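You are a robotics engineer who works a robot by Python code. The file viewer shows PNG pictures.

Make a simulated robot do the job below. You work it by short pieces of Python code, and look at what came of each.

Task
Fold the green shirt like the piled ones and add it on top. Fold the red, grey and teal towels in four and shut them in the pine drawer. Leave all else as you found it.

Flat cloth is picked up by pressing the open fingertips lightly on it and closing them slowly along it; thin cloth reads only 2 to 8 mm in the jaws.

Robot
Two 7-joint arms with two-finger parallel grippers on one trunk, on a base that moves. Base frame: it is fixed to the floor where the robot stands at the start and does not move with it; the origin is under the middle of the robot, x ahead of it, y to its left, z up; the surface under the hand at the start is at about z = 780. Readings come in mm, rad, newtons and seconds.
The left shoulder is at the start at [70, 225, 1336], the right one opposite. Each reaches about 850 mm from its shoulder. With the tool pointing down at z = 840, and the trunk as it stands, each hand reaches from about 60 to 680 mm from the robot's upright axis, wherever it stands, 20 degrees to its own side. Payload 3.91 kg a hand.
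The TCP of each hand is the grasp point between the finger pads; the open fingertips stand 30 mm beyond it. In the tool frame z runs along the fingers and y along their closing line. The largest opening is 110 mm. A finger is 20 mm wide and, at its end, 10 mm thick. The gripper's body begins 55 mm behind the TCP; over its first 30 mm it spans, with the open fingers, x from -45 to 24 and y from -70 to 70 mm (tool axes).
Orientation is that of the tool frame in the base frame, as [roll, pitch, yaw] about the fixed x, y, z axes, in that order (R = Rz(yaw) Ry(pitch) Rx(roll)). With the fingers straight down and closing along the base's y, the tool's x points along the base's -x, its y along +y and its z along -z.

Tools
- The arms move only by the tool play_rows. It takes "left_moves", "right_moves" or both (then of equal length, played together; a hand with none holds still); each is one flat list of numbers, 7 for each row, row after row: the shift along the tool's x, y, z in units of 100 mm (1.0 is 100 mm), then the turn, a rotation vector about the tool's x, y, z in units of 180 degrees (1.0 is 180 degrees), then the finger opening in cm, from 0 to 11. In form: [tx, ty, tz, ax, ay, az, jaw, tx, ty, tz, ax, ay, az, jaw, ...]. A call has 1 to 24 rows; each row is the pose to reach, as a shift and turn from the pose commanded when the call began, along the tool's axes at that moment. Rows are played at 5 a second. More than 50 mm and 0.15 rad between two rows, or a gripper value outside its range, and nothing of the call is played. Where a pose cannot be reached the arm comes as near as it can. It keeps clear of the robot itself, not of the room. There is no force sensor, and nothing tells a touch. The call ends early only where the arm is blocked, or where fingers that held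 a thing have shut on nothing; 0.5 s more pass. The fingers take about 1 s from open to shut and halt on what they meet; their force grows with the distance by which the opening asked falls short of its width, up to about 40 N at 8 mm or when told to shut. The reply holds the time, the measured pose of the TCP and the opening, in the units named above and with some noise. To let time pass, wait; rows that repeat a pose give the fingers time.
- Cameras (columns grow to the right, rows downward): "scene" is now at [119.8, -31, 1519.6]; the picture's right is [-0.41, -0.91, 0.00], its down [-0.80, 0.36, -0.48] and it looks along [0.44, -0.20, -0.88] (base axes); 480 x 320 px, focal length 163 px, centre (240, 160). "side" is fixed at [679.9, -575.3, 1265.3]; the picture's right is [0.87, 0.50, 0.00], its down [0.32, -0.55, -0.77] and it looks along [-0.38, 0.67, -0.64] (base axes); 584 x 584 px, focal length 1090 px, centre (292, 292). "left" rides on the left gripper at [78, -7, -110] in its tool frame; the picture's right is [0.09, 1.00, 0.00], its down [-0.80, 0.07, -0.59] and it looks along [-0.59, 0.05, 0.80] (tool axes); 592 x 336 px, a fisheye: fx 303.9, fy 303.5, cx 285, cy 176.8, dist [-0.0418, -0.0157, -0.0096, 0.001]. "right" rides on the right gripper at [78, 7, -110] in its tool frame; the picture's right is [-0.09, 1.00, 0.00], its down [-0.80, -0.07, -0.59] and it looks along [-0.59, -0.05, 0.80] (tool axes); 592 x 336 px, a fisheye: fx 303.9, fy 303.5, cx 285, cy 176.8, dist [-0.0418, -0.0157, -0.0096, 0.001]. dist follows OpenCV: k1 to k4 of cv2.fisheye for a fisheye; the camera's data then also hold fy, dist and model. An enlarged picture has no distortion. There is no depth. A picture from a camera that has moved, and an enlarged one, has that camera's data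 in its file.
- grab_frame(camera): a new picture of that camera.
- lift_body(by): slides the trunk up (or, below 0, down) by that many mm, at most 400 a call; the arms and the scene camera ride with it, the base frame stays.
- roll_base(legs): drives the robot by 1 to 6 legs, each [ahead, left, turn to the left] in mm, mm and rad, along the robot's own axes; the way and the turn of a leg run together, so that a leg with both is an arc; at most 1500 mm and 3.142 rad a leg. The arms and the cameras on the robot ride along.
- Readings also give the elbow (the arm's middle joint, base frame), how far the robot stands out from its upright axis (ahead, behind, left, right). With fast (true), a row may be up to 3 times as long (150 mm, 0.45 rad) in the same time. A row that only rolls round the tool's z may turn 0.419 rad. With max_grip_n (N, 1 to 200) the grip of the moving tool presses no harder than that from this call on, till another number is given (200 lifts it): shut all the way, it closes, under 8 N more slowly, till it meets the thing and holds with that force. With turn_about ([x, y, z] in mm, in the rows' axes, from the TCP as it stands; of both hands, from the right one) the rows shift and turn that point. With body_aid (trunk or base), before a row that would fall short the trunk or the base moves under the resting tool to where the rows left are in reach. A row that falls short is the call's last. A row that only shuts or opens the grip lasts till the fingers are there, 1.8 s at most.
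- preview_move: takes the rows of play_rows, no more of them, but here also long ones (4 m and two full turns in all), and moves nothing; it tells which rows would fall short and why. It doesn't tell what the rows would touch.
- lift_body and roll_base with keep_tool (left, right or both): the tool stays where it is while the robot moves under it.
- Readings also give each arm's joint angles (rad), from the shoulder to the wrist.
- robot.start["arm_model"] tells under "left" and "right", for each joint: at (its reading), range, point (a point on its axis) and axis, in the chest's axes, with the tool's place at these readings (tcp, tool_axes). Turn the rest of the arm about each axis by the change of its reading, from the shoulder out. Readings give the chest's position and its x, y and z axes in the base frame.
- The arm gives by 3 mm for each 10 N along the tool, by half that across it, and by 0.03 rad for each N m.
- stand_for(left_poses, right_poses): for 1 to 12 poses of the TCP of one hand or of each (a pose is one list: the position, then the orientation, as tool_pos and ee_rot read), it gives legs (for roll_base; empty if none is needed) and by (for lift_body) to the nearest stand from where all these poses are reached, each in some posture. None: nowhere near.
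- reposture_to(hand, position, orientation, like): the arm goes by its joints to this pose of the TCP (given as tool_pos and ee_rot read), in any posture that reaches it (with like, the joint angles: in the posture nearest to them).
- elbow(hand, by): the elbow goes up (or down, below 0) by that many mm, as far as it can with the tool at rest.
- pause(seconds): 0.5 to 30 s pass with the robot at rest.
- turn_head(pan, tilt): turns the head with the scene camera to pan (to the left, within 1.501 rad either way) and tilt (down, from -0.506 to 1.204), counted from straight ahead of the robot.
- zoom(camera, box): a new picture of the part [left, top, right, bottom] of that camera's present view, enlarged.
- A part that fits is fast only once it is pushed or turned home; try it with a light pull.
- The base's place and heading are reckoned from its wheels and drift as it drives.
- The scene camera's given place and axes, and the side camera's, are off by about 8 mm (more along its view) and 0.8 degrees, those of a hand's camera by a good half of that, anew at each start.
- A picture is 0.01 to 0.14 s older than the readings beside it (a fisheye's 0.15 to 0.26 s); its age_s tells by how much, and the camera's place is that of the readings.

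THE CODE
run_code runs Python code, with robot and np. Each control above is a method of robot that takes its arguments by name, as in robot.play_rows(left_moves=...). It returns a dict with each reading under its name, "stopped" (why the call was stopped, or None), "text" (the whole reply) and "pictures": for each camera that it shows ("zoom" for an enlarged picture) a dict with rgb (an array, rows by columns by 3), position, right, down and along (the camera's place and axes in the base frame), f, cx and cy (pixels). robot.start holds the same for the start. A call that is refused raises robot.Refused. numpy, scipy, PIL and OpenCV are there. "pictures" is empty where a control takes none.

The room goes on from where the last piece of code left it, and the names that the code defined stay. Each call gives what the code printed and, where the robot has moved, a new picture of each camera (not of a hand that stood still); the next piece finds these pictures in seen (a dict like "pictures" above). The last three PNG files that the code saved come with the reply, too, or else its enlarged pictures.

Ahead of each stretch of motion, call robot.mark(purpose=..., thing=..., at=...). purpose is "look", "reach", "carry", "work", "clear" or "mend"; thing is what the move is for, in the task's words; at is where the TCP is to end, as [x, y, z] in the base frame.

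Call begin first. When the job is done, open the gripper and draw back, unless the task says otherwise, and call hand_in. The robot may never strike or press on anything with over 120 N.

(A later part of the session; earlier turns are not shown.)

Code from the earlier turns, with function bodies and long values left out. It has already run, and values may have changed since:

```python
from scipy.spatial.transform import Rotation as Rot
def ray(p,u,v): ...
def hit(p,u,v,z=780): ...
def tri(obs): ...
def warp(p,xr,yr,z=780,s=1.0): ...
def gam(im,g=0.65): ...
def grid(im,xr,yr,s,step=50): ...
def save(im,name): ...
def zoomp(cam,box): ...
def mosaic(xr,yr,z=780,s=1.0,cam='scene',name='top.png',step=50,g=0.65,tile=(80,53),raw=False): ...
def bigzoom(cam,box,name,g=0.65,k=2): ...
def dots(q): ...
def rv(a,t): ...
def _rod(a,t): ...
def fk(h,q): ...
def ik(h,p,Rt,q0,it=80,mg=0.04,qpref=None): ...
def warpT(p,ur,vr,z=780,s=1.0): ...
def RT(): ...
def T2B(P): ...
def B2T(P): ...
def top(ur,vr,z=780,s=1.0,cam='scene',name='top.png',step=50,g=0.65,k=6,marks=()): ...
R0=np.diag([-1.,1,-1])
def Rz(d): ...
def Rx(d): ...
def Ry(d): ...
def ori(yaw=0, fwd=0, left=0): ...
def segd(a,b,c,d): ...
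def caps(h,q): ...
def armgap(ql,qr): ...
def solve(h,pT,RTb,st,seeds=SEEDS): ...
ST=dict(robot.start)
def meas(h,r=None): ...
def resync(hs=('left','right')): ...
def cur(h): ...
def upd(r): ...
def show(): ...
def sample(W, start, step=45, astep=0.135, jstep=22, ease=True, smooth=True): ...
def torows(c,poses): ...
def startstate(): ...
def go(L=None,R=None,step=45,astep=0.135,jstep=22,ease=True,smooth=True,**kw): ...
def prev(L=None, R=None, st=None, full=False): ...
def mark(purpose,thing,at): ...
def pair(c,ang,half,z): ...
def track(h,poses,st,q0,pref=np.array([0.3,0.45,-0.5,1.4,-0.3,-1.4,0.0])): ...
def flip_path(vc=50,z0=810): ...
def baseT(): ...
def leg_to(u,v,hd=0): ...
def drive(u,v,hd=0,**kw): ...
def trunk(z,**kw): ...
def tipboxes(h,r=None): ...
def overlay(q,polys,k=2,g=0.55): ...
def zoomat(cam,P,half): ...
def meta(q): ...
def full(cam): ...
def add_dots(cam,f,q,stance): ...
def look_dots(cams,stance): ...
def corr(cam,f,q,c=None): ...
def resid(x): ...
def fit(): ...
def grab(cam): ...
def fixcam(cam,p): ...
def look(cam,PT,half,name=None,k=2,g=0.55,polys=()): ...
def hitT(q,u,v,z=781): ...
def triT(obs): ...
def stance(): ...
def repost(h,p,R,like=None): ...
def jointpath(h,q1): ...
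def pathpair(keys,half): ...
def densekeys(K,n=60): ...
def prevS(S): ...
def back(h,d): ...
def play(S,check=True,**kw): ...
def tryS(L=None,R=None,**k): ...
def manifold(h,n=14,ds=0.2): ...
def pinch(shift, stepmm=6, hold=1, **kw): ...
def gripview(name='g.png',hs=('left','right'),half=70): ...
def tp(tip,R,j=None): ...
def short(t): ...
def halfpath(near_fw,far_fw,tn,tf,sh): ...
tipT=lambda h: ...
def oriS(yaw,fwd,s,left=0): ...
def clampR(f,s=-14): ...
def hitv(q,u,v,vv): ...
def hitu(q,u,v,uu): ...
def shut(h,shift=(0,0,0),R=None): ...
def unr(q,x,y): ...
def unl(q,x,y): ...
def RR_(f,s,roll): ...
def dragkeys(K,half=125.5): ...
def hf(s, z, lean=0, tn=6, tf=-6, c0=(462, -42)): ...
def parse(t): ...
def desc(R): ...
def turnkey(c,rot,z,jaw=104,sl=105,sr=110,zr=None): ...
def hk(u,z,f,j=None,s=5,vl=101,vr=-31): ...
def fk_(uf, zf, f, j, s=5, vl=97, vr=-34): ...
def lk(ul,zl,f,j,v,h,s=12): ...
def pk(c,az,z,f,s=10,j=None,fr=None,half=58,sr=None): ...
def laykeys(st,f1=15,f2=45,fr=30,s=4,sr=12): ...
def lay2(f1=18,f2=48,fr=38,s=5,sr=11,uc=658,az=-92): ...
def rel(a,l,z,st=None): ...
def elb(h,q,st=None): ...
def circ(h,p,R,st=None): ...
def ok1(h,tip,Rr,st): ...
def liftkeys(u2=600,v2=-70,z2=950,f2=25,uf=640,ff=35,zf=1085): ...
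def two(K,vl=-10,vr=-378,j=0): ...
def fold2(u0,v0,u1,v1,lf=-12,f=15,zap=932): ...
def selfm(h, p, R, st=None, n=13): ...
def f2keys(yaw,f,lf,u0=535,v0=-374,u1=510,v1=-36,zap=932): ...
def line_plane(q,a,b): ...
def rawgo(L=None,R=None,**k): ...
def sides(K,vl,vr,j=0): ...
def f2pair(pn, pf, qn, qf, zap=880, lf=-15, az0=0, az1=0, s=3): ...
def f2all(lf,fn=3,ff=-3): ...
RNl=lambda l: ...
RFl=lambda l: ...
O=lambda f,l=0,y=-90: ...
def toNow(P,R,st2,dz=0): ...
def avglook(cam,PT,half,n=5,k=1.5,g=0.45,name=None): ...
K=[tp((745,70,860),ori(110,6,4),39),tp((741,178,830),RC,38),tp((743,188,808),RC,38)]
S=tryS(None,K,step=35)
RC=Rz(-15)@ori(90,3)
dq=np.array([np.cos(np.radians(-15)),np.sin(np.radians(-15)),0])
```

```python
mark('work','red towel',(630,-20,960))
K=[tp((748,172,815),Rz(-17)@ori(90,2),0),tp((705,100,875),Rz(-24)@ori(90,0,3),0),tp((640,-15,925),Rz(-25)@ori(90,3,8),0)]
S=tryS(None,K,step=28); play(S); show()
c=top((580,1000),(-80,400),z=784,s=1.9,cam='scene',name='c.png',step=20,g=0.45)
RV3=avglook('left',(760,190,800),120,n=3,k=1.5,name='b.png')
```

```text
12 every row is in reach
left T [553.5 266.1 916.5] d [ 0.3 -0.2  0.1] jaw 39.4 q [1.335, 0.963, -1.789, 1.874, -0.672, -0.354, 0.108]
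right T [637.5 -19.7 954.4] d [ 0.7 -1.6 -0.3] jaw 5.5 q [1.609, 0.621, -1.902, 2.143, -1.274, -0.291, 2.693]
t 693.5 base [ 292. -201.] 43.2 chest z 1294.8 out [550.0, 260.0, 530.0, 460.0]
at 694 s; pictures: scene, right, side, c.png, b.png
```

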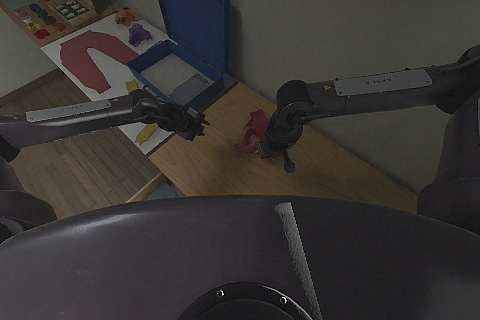

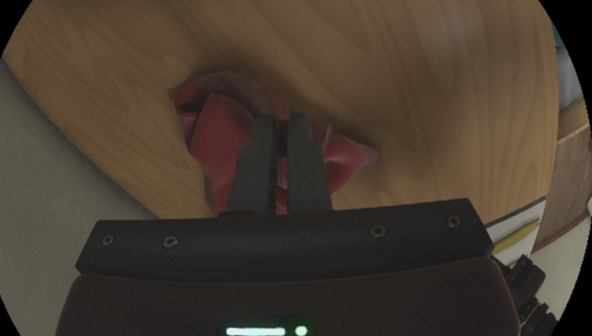

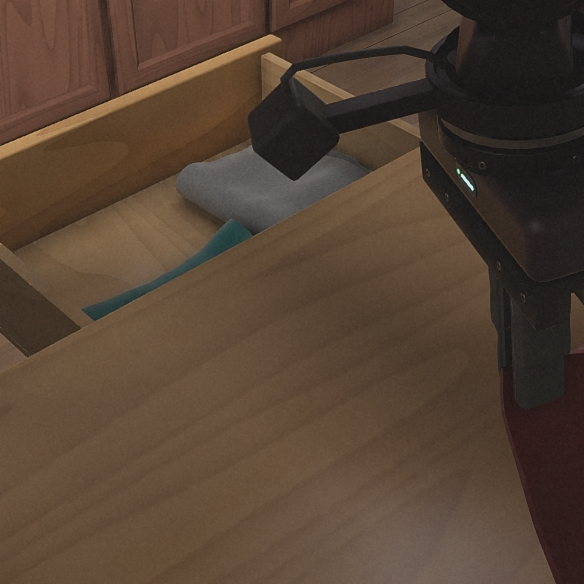

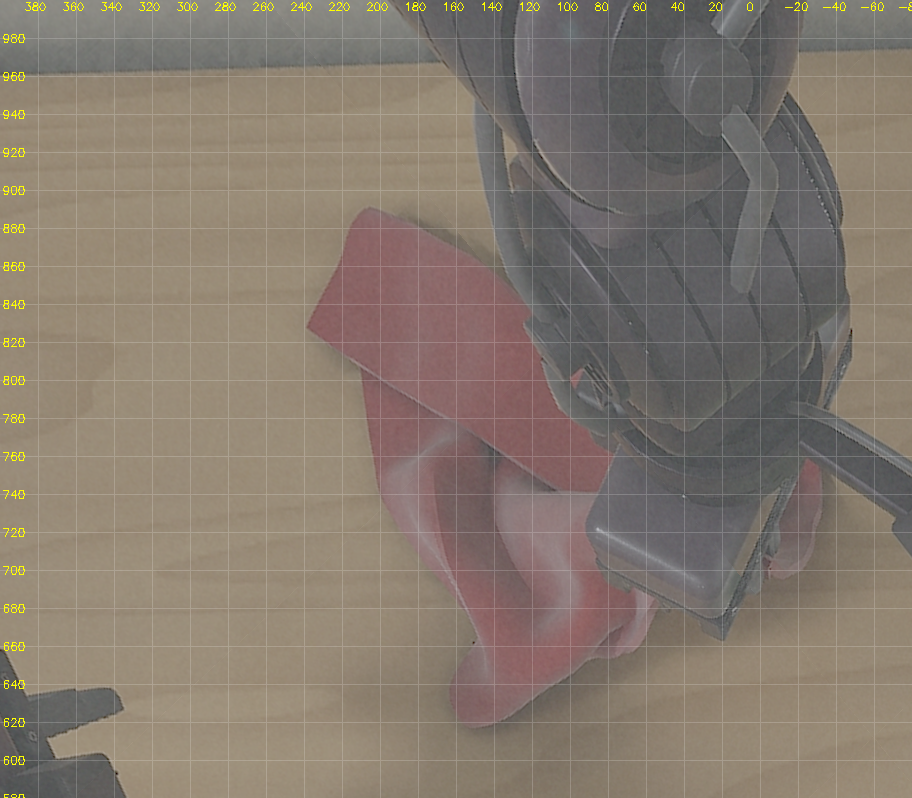

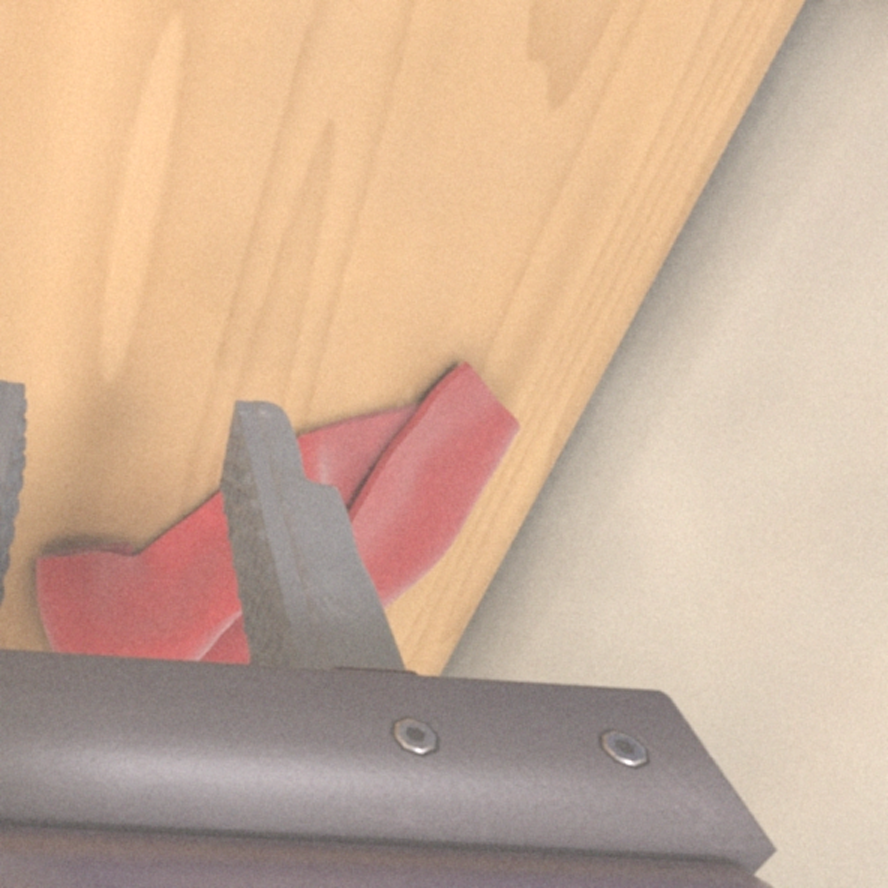

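```python
mark('work','red towel',(637,-20,1100))
trunk(1440); show()
q=avglook('scene',(690,30,880),60,n=2,k=2,name='a.png')
q=avglook('side',(640,-15,930),200,n=1,k=1.2,name='b.png')
q=avglook('right',(650,20,850),150,n=2,k=1.3,name='c.png')
```

```text
left T [ 554.3  266.6 1060.6] d [0. 0. 0.] jaw 39.4 q [1.335, 0.962, -1.789, 1.874, -0.672, -0.354, 0.108]
right T [ 637.9  -18.5 1099.4] d [0. 0. 0.] jaw 5.5 q [1.611, 0.62, -1.902, 2.143, -1.276, -0.288, 2.695]
t 695.9 base [ 292. -201.] 43.2 chest z 1439.4 out [550.0, 260.0, 530.0, 460.0]
at 698 s; pictures: scene, right, left, side, a.png, b.png, c.png
```

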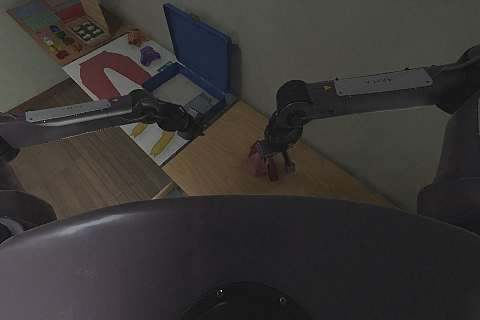

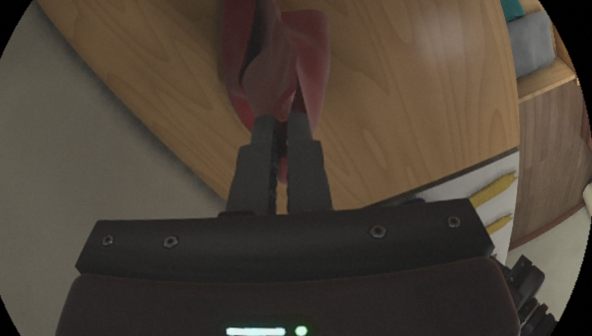

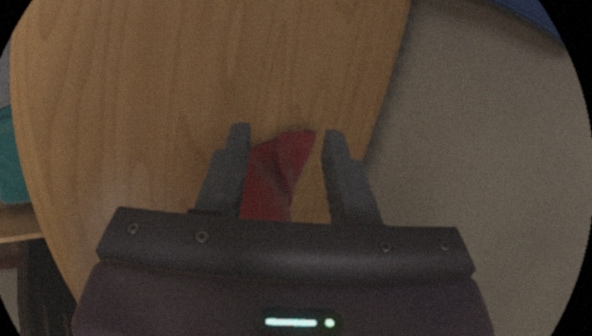

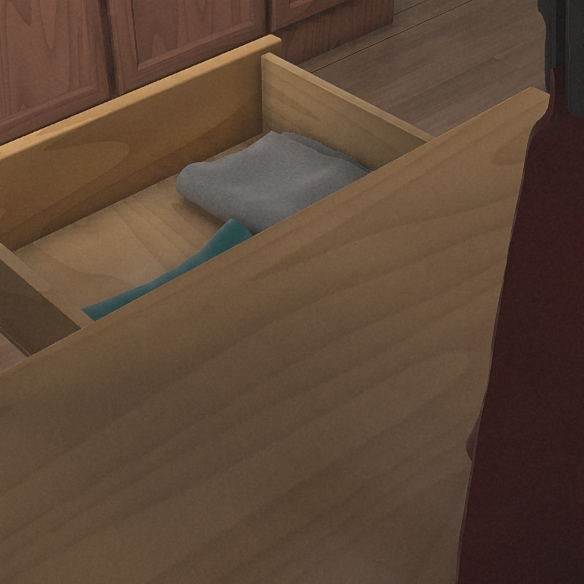

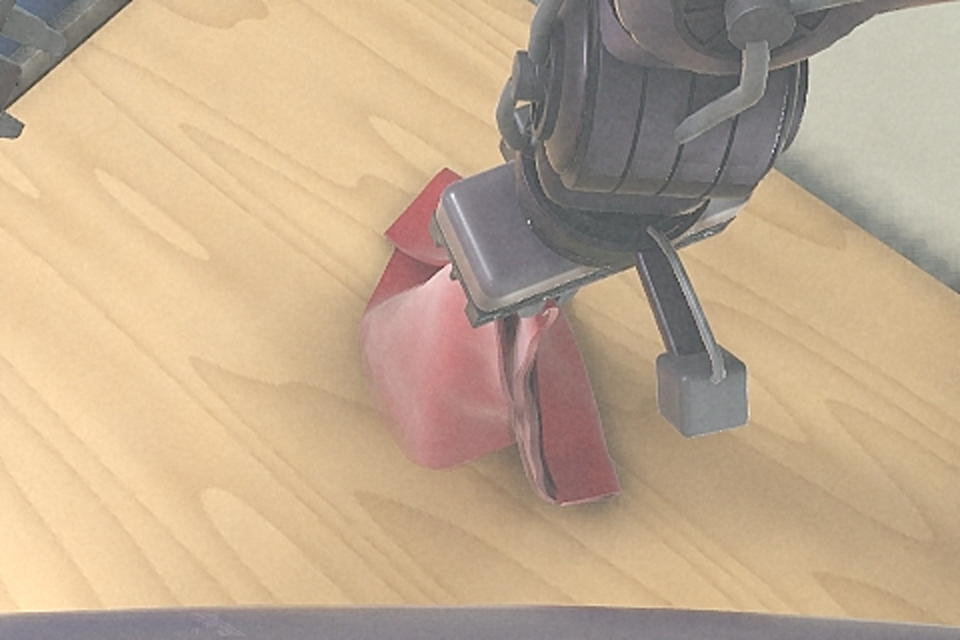

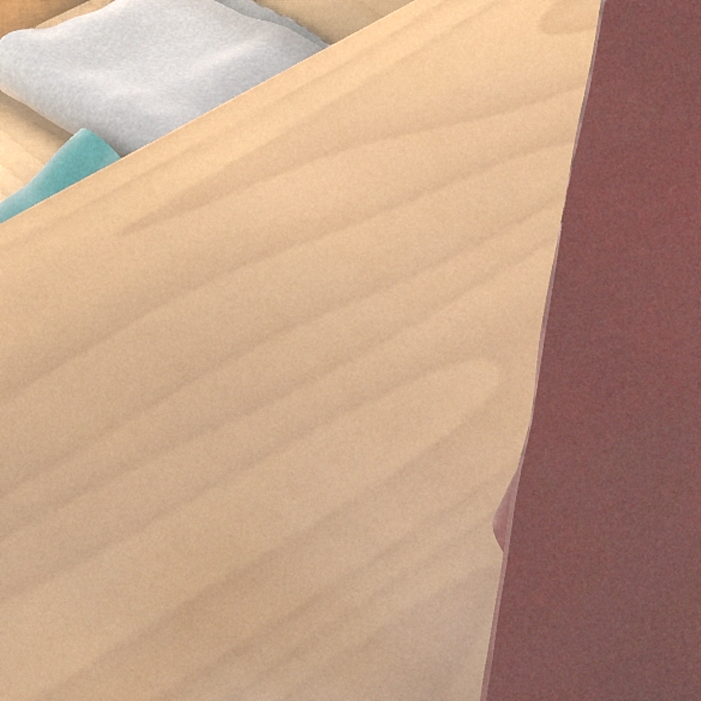

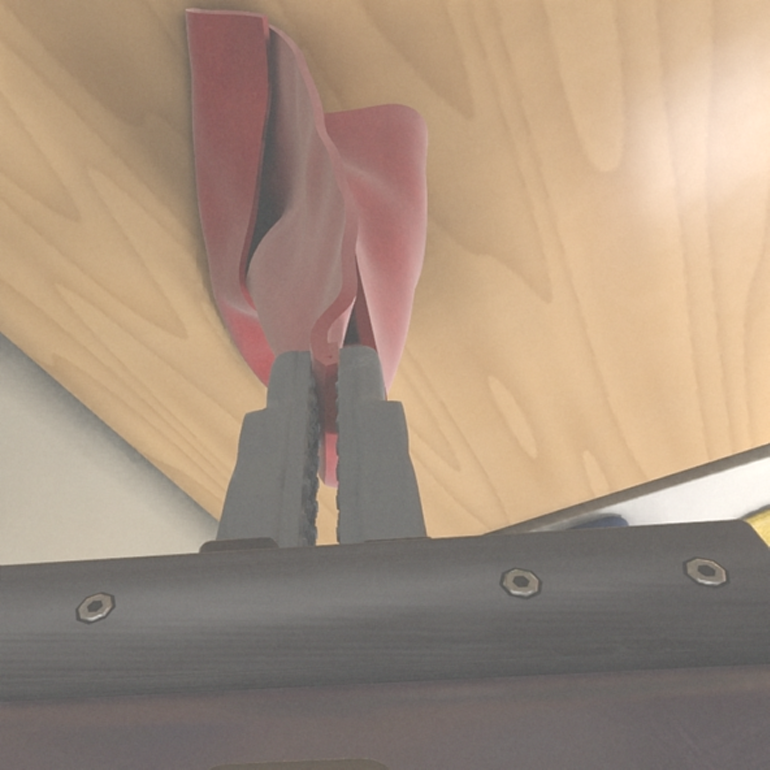

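```python
c=top((560,820),(-160,180),z=784,s=2.6,cam='scene',name='c.png',step=20,g=0.45)
a=top((560,820),(-160,180),z=784,s=2.6,cam='right',name='a.png',step=20,g=0.45,k=4)
q=avglook('left',(700,80,800),60,n=4,k=1.4,name='b.png')
```

```text
at 698 s; pictures: c.png, a.png, b.png
```

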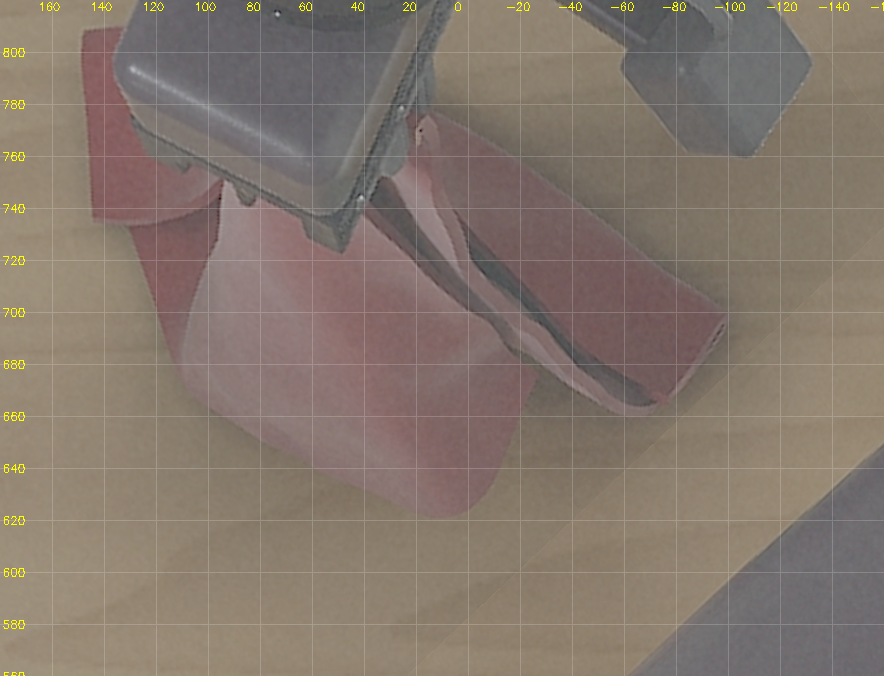

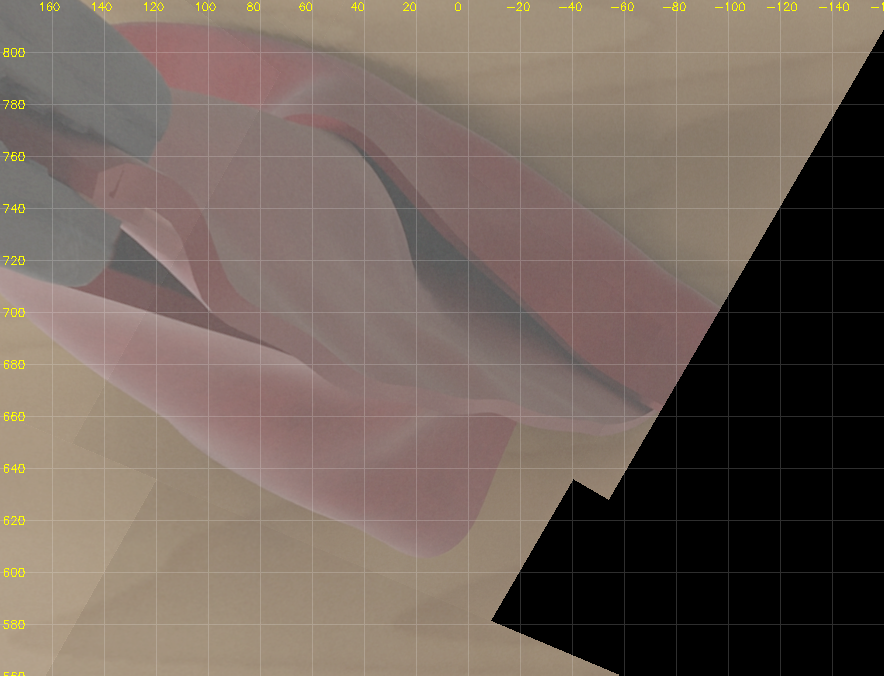

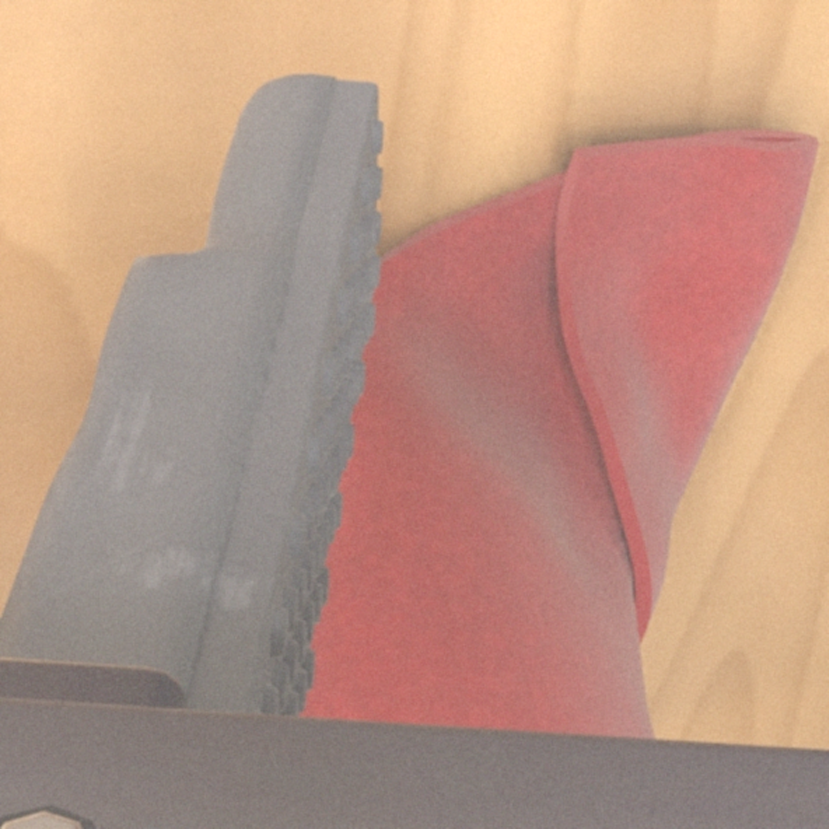

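```python
print(robot.start['arm_model']['right']['slides'])
print(tipT('right'))
for P,f in [((720,20,1200),20),((730,20,1260),30),((760,20,1260),35),((740,40,1270),40)]:
    Rr=Rz(-25)@ori(90,0,0); 
    ax=np.array([-np.sin(np.radians(30)),np.cos(np.radians(30)),0]); Rr=Rot.from_rotvec(-np.radians(f)*ax).as_matrix()@Rr
    print(P,f,Rr[:,2].round(2),end=' '); tryS(None,[tp(P,Rr,0)],step=30)
```

```text
[False, False, False, False, False, False, False]
[ 640.98  -15.34 1069.73]
(720, 20, 1200) 20 [ 0.3   0.17 -0.94] 7 every row is in reach
(730, 20, 1260) 30 [ 0.43  0.25 -0.87] 8 every row is in reach
(760, 20, 1260) 35 [ 0.5   0.29 -0.82] 9 every row is in reach
(740, 40, 1270) 40 [ 0.56  0.32 -0.77] 9 every row is in reach
at 698 s; pictures: scene, side
```

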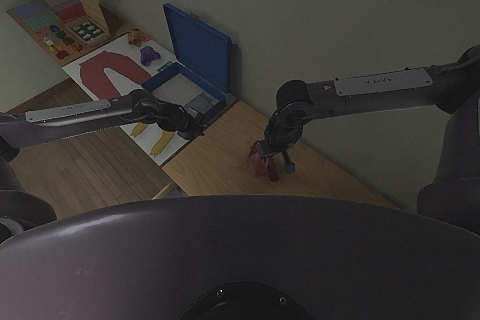

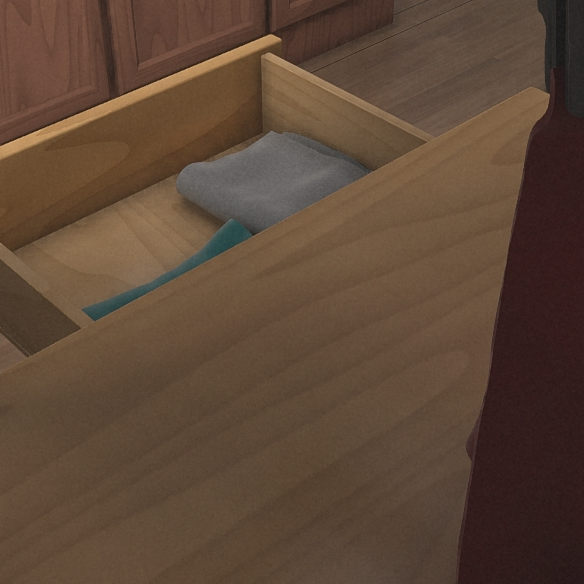

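```python
def lean(f,az,R): 
    ax=np.array([-np.sin(np.radians(az)),np.cos(np.radians(az)),0]); return Rot.from_rotvec(-np.radians(f)*ax).as_matrix()@R
mark('work','red towel',(690,10,1240))
S=tryS(None,[tp((700,15,1215),lean(22,30,Rz(-25)@ori(90)),0)],step=25); play(S); show()
q=avglook('scene',(700,20,900),60,n=2,k=2,name='a.png')
q=avglook('left',(700,50,850),110,n=2,k=1.3,name='b.png')
q=avglook('right',(700,10,850),130,n=2,k=1.3,name='c.png')
```

```text
8 every row is in reach
left T [ 553.2  266.6 1061.7] d [-1.  -0.   1.1] jaw 39.4 q [1.333, 0.963, -1.791, 1.873, -0.668, -0.356, 0.105]
right T [ 689.7    8.9 1243.5] d [-0.5 -0.4  0.7] jaw 5.5 q [2.201, 0.539, -2.032, 2.222, -1.271, -0.014, 2.805]
t 699.6 base [ 292. -201.] 43.2 chest z 1441.2 out [550.0, 260.0, 530.0, 440.0]
at 703 s; pictures: scene, right, side, a.png, b.png, c.png
```

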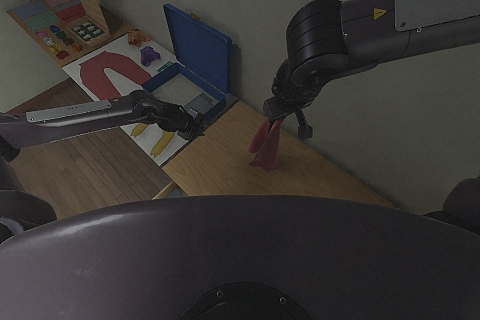

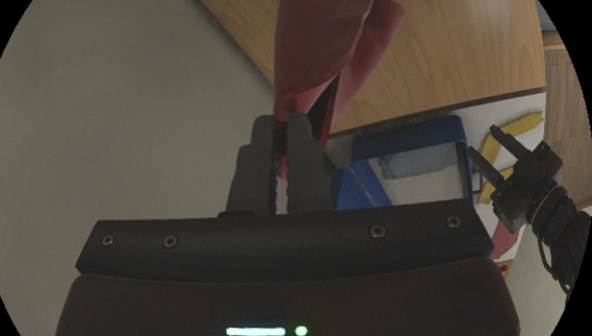

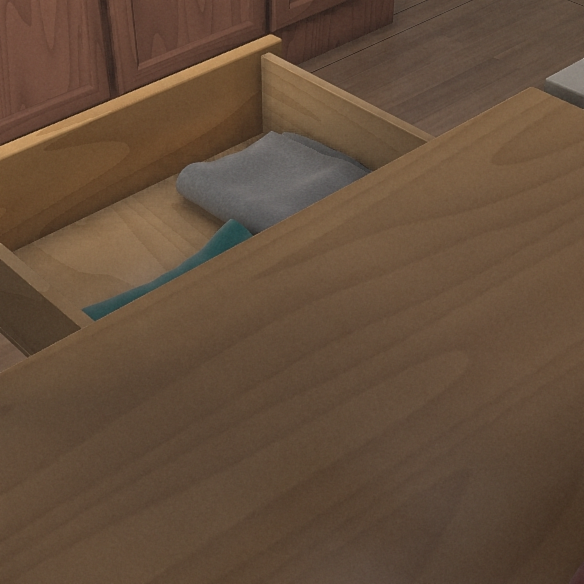

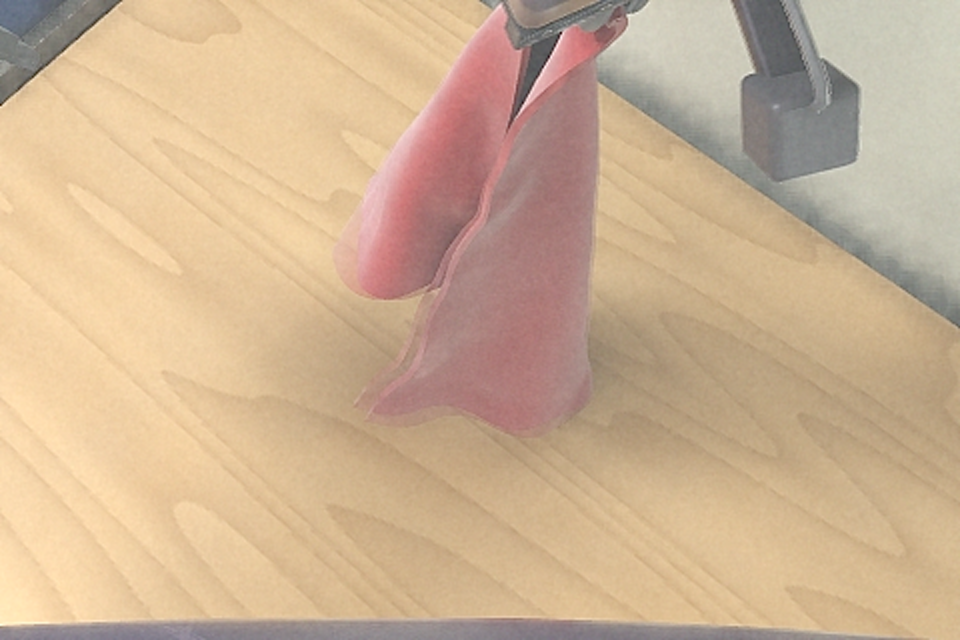

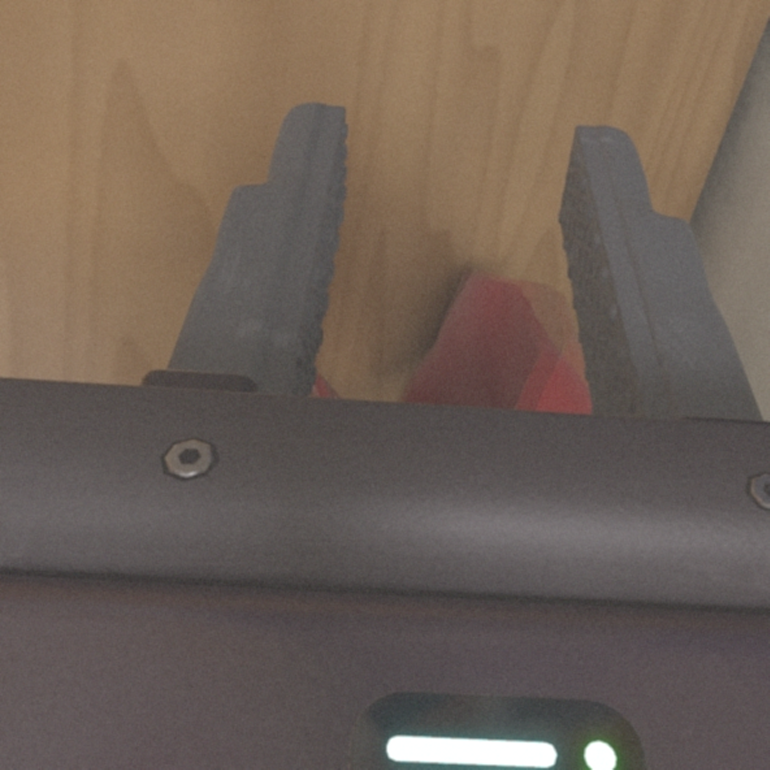

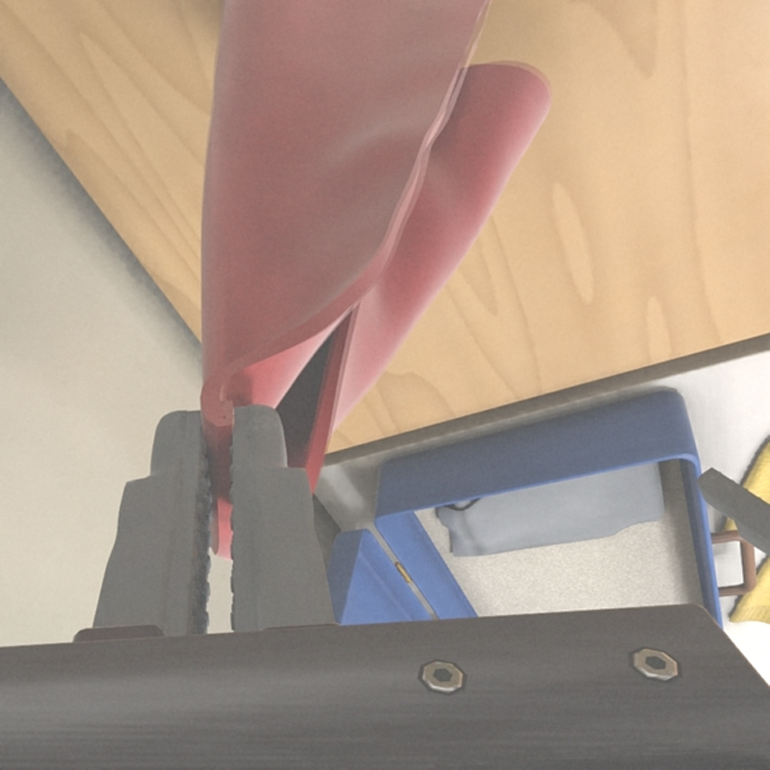

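```python
QS=avglook('scene',(690,20,880),45,n=1,k=2,name='a.png')
QL=avglook('left',(680,50,820),70,n=1,k=1.3,name='b.png')
QD=avglook('side',(640,20,830),200,n=1,k=1.2,name='c.png')
show()
```

```text
left T [ 553.2  266.6 1061.7] d [-1.  -0.   1.1] jaw 39.4 q [1.333, 0.963, -1.791, 1.873, -0.668, -0.356, 0.105]
right T [ 689.7    8.9 1243.5] d [-0.5 -0.4  0.7] jaw 5.5 q [2.201, 0.539, -2.032, 2.222, -1.271, -0.014, 2.805]
t 699.6 base [ 292. -201.] 43.2 chest z 1441.2 out [550.0, 260.0, 530.0, 440.0]
at 703 s; pictures: a.png, b.png, c.png
```

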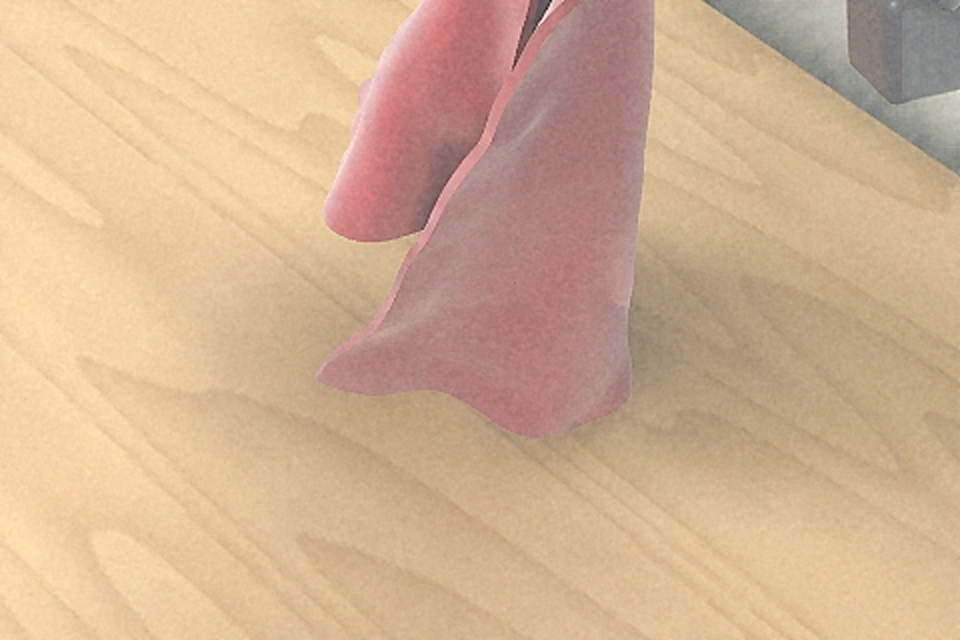

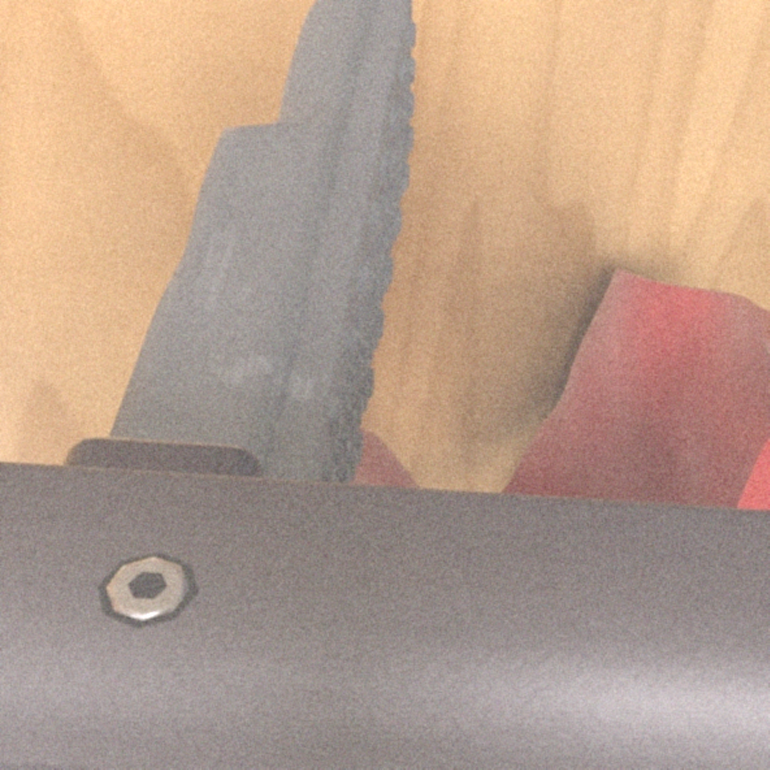

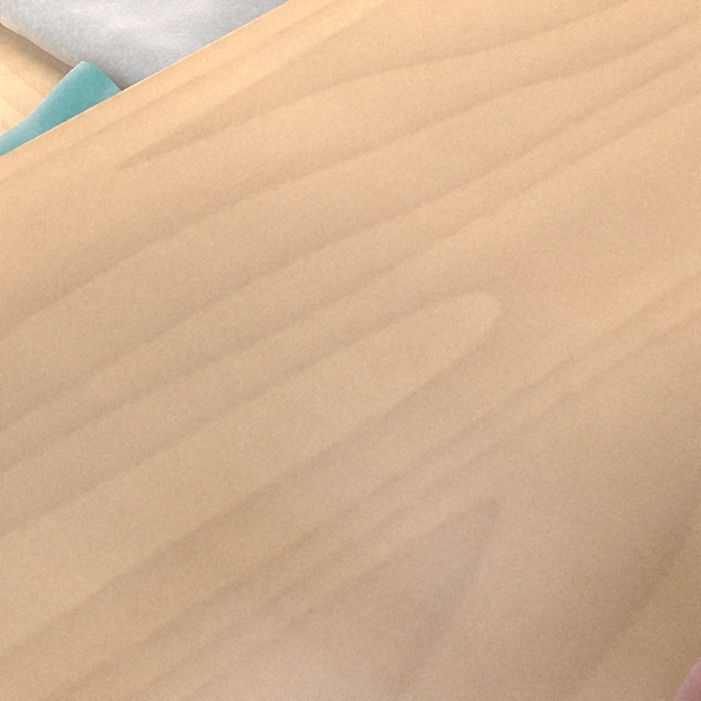

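```python
print('C2',triT([(QS,317,377),(QL,365,433)]))
for z in (785,800,820,840): print(z,'C2',hitT(QS,317,377,z).round(),'U base',hitT(QS,545,437,z).round(),hitT(QS,630,385,z).round(),'infl',hitT(QS,430,390,z).round(),'C3',hitT(QL,617,270,z).round(),hitT(QL,745,298,z).round(), hitT(QL,505,490,z).round())
for z in (900,930,960): print(z,'lobe',hitT(QS,345,235,z).round())
```

```text
C2 (array([635.5,  64.7, 858.6]), array([11.4, 11.4]))
785 C2 [648.  79. 785.] U base [703. -28. 785.] [755. -42. 785.] infl [682.  31. 785.] C3 [781.  51. 785.] [847.  29. 785.] [755. -47. 785.]
800 C2 [643.  75. 800.] U base [697. -30. 800.] [749. -43. 800.] infl [677.  29. 800.] C3 [769.  63. 800.] [832.  42. 800.] [744. -32. 800.]
820 C2 [636.  71. 820.] U base [689. -32. 820.] [740. -45. 820.] infl [670.  25. 820.] C3 [752.  78. 820.] [812.  58. 820.] [729. -11. 820.]
840 C2 [630.  66. 840.] U base [682. -34. 840.] [730. -47. 840.] infl [662.  22. 840.] C3 [736.  94. 840.] [792.  75. 840.] [714.  10. 840.]
900 lobe [672.  90. 900.]
930 lobe [659.  81. 930.]
960 lobe [647.  73. 960.]
at 703 s; pictures: none, as the robot has not moved
```

```python
R0_=Rz(-25)@ori(90)
K=[tp((697,-25,1185),lean(22,25,R0_),0),tp((690,-100,1115),lean(20,15,R0_),0),tp((680,-185,1030),lean(16,10,R0_),0),tp((668,-262,945),lean(12,10,R0_),0)]
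S=tryS(None,K,step=28)
print(short(prev(None,K+[tp((655,-320,860),lean(8,10,R0_),0)])))
for k in K: print(circ('right',k[0],k[1]))
```

```text
15 every row is in reach
OK
Traceback (most recent call last):
  File "code304", line 5, in <module>
    for k in K: print(circ('right',k[0],k[1]))
                      ~~~~^^^^^^^^^^^^^^^^^^^
  File "code184", line 7, in circ
    d=np.linalg.norm(w-sh); n=(w-sh)/d; a=(l1**2-l2**2+d*d)/(2*d); r=np.sqrt(max(l1**2-a*a,0)); c=sh+a*n
                                           ~~^^~
TypeError: unsupported operand type(s) for ** or pow(): 'dict' and 'int'
at 703 s; pictures: scene, side
```

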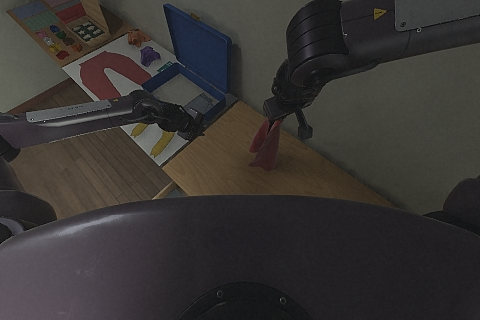

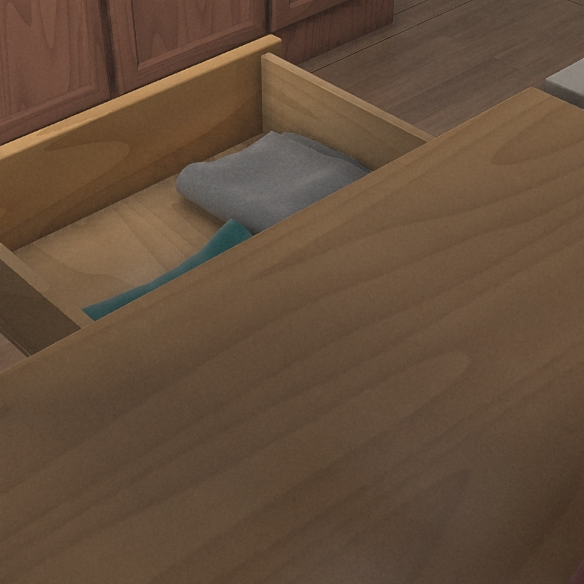

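```python
tcp_,Rt_,P_,A_=fk('right',np.array(ST['right_joint angles'])); l1=float(np.linalg.norm(P_[3]-P_[1])); l2=float(np.linalg.norm(P_[5]-P_[3])); print(l1,l2)
mark('work','red towel',(676,-186,1059))
S=tryS(None,K[:3],step=26); play(S); show()
QS=avglook('scene',(700,-30,830),60,n=1,k=2,name='a.png')
QL=avglook('left',(700,50,800),100,n=1,k=1.3,name='b.png')
c=top((540,900),(-200,180),z=784,s=2.2,cam='scene',name='c.png',step=20,g=0.45)
```

```text
300.65960002815007 316.0446580864303
12 every row is in reach
left T [ 553.9  266.3 1061.5] d [-0.4 -0.3  0.9] jaw 39.4 q [1.326, 0.958, -1.794, 1.864, -0.658, -0.356, 0.099]
right T [ 672.8 -187.6 1059.7] d [ 1.  -1.1  0.9] jaw 5.5 q [1.618, 1.059, -2.278, 2.423, -1.175, -0.74, 2.487]
t 706.2 base [ 292. -201.] 43.2 chest z 1444.8 out [550.0, 260.0, 530.0, 550.0]
at 707 s; pictures: scene, right, side, a.png, b.png, c.png
```

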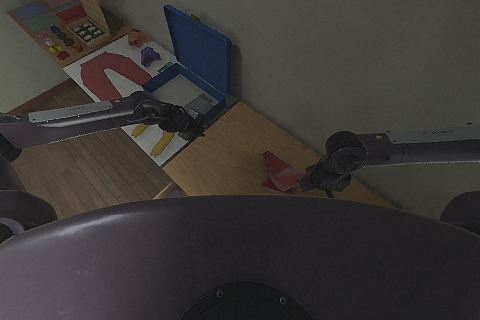

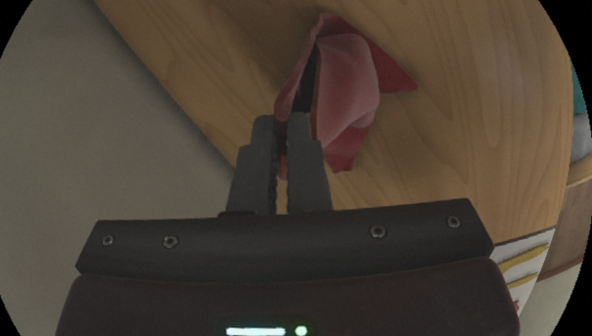

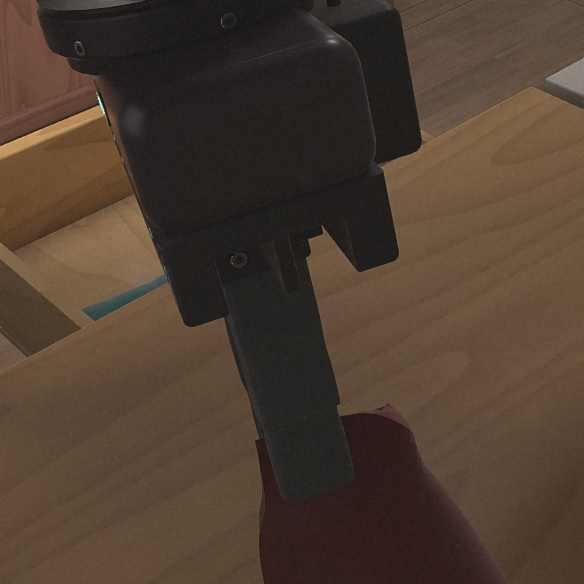

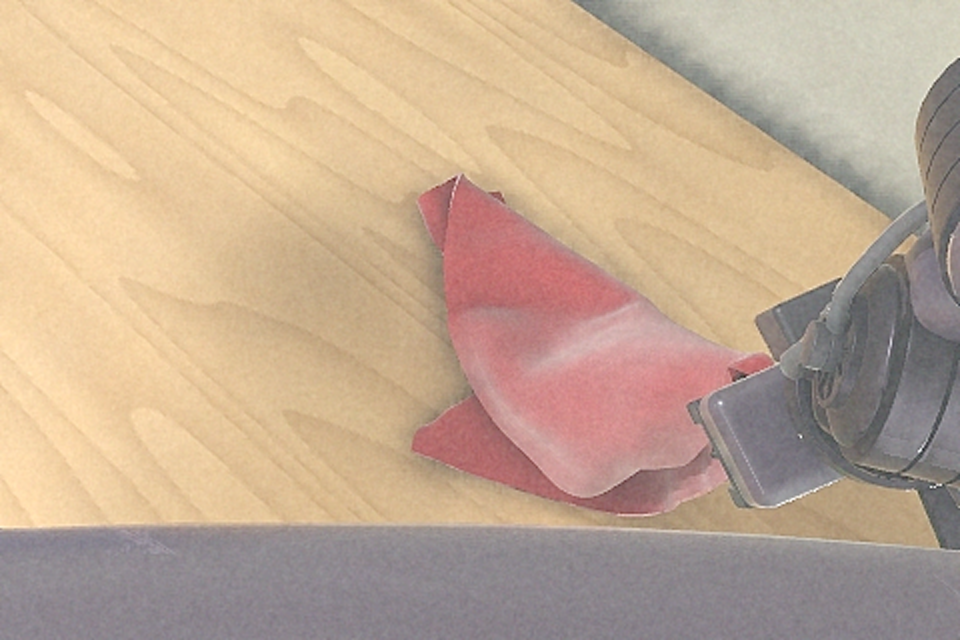

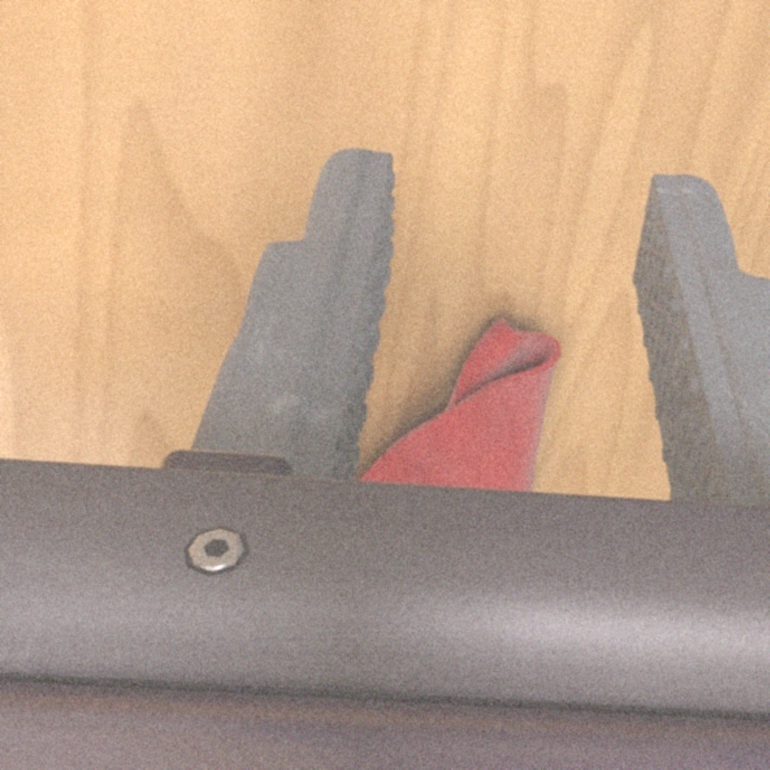

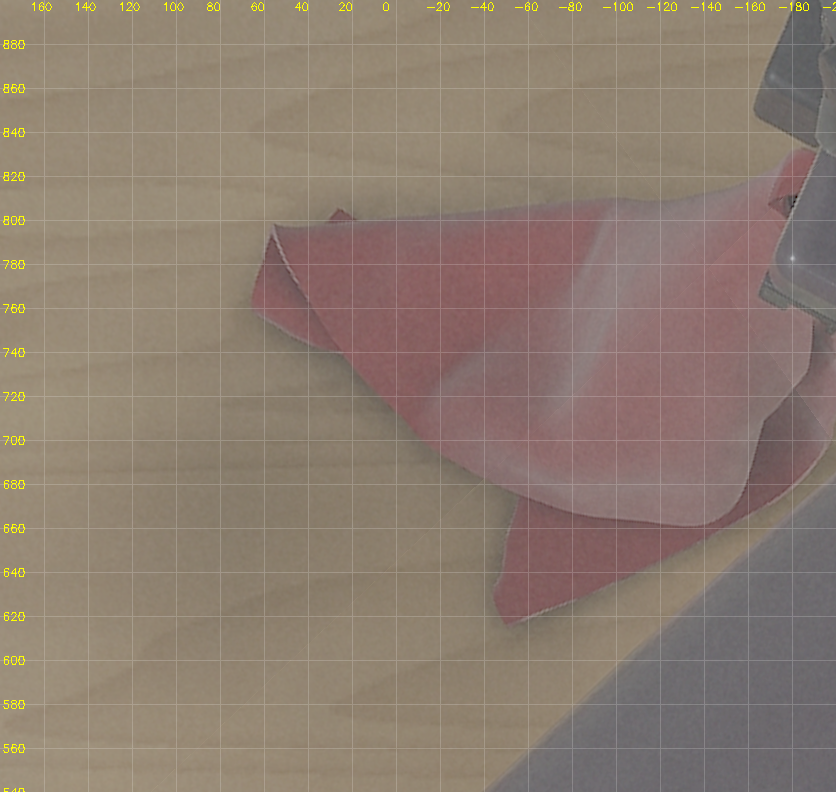

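```python
s0=stance(); print(s0)
RL=Rz(23)@ori(-90,3)
for cz in (1445,1400,1375,1345):
    print(cz,short(prev([tp((600,100,900),ori(-80,15),38),tp((632,-60,781),RL,38)],None,st=(s0[0],s0[1],s0[2],cz))))
def RR(p,yaw,f): return Rx(p)@Ry(-f)@Rz(yaw)@R0
st3=(100,-205,0,1345)
for p,yaw,f in [(50,0,20),(50,-45,20),(50,-90,20),(40,-45,30),(40,-90,30),(60,-60,20),(30,-45,35)]:
    t=prev(None,[tp((600,-420,1000),RR(p/2,yaw/2+10,f/2),0),tp((640,-390,1085),RR(p,yaw,f),0),tp((520,-390,940),RR(p,yaw/2,f/2),0),tp((400,-390,815),RR(p,0,0),0)],st=st3)
    print(p,yaw,f,short(t))
```

```text
(np.float64(291.52811333660674), np.float64(-200.73666614347908), np.float64(43.241467016991706), 1444.8)
1445 left: row 2 (row 2: the arm would meet the robot's body
1400 OK
1375 OK
1345 OK
50 0 20 OK
50 -45 20 OK
50 -90 20 right: row 2, 3 (row 2: joint 5, 7 at its end (1 is at the shoulder)
40 -45 30 OK
40 -90 30 right: row 2, 3 (row 2: joint 5, 7 at its end (1 is at the shoulder)
60 -60 20 OK
30 -45 35 OK
at 707 s; pictures: scene, side
```

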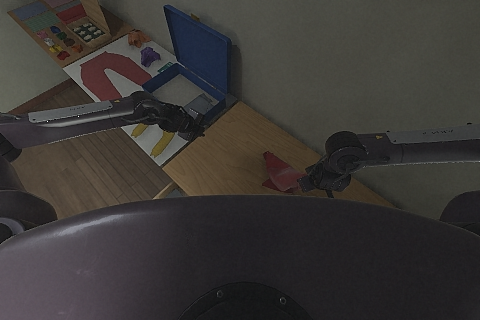

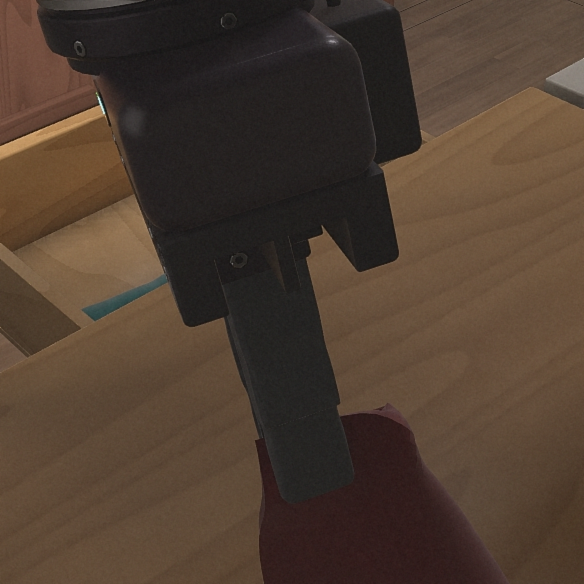

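```python
mark('reach','red towel',(632,-60,812))
trunk(1388); show()
L=[tp((590,120,900),ori(-80,16),38),tp((618,-30,845),Rz(20)@ori(-90,6),38),tp((630,-58,815),RL,38)]
Rr_=[tp((677,-225,968),lean(13,10,R0_),0),tp((675,-248,965),lean(12,10,R0_),0),(None,None,None)]
S=tryS(L,Rr_,step=38); play(S); show()
a=top((580,700),(-130,-10),z=784,s=5,cam='left',name='a.png',step=10,k=4,g=0.45)
gripview('g.png',hs=('left',),half=120)
```

```text
left T [ 553.9  266.5 1005.5] d [0. 0. 0.] jaw 39.4 q [1.323, 0.956, -1.792, 1.861, -0.656, -0.356, 0.094]
right T [ 672.7 -187.6 1003.1] d [0. 0. 0.] jaw 5.5 q [1.6, 1.065, -2.264, 2.417, -1.175, -0.745, 2.478]
t 708.1 base [ 292. -201.] 43.2 chest z 1389.8 out [550.0, 260.0, 530.0, 550.0]
11 every row is in reach
left T [628.3 -58.6 844.1] d [-0.3  0.  -0.9] jaw 39.4 q [0.93, -0.194, -1.789, 1.037, -1.115, -0.539, 0.82]
right T [ 669.  -248.8  993.9] d [ 0.1  0.3 -0.4] jaw 5.1 q [1.401, 1.506, -2.135, 2.471, -1.021, -0.768, 1.981]
t 711.8 base [ 292. -201.] 43.2 chest z 1387.9 out [430.0, 260.0, 290.0, 600.0]
at 712 s; pictures: scene, right, left, side, a.png, g.png
```

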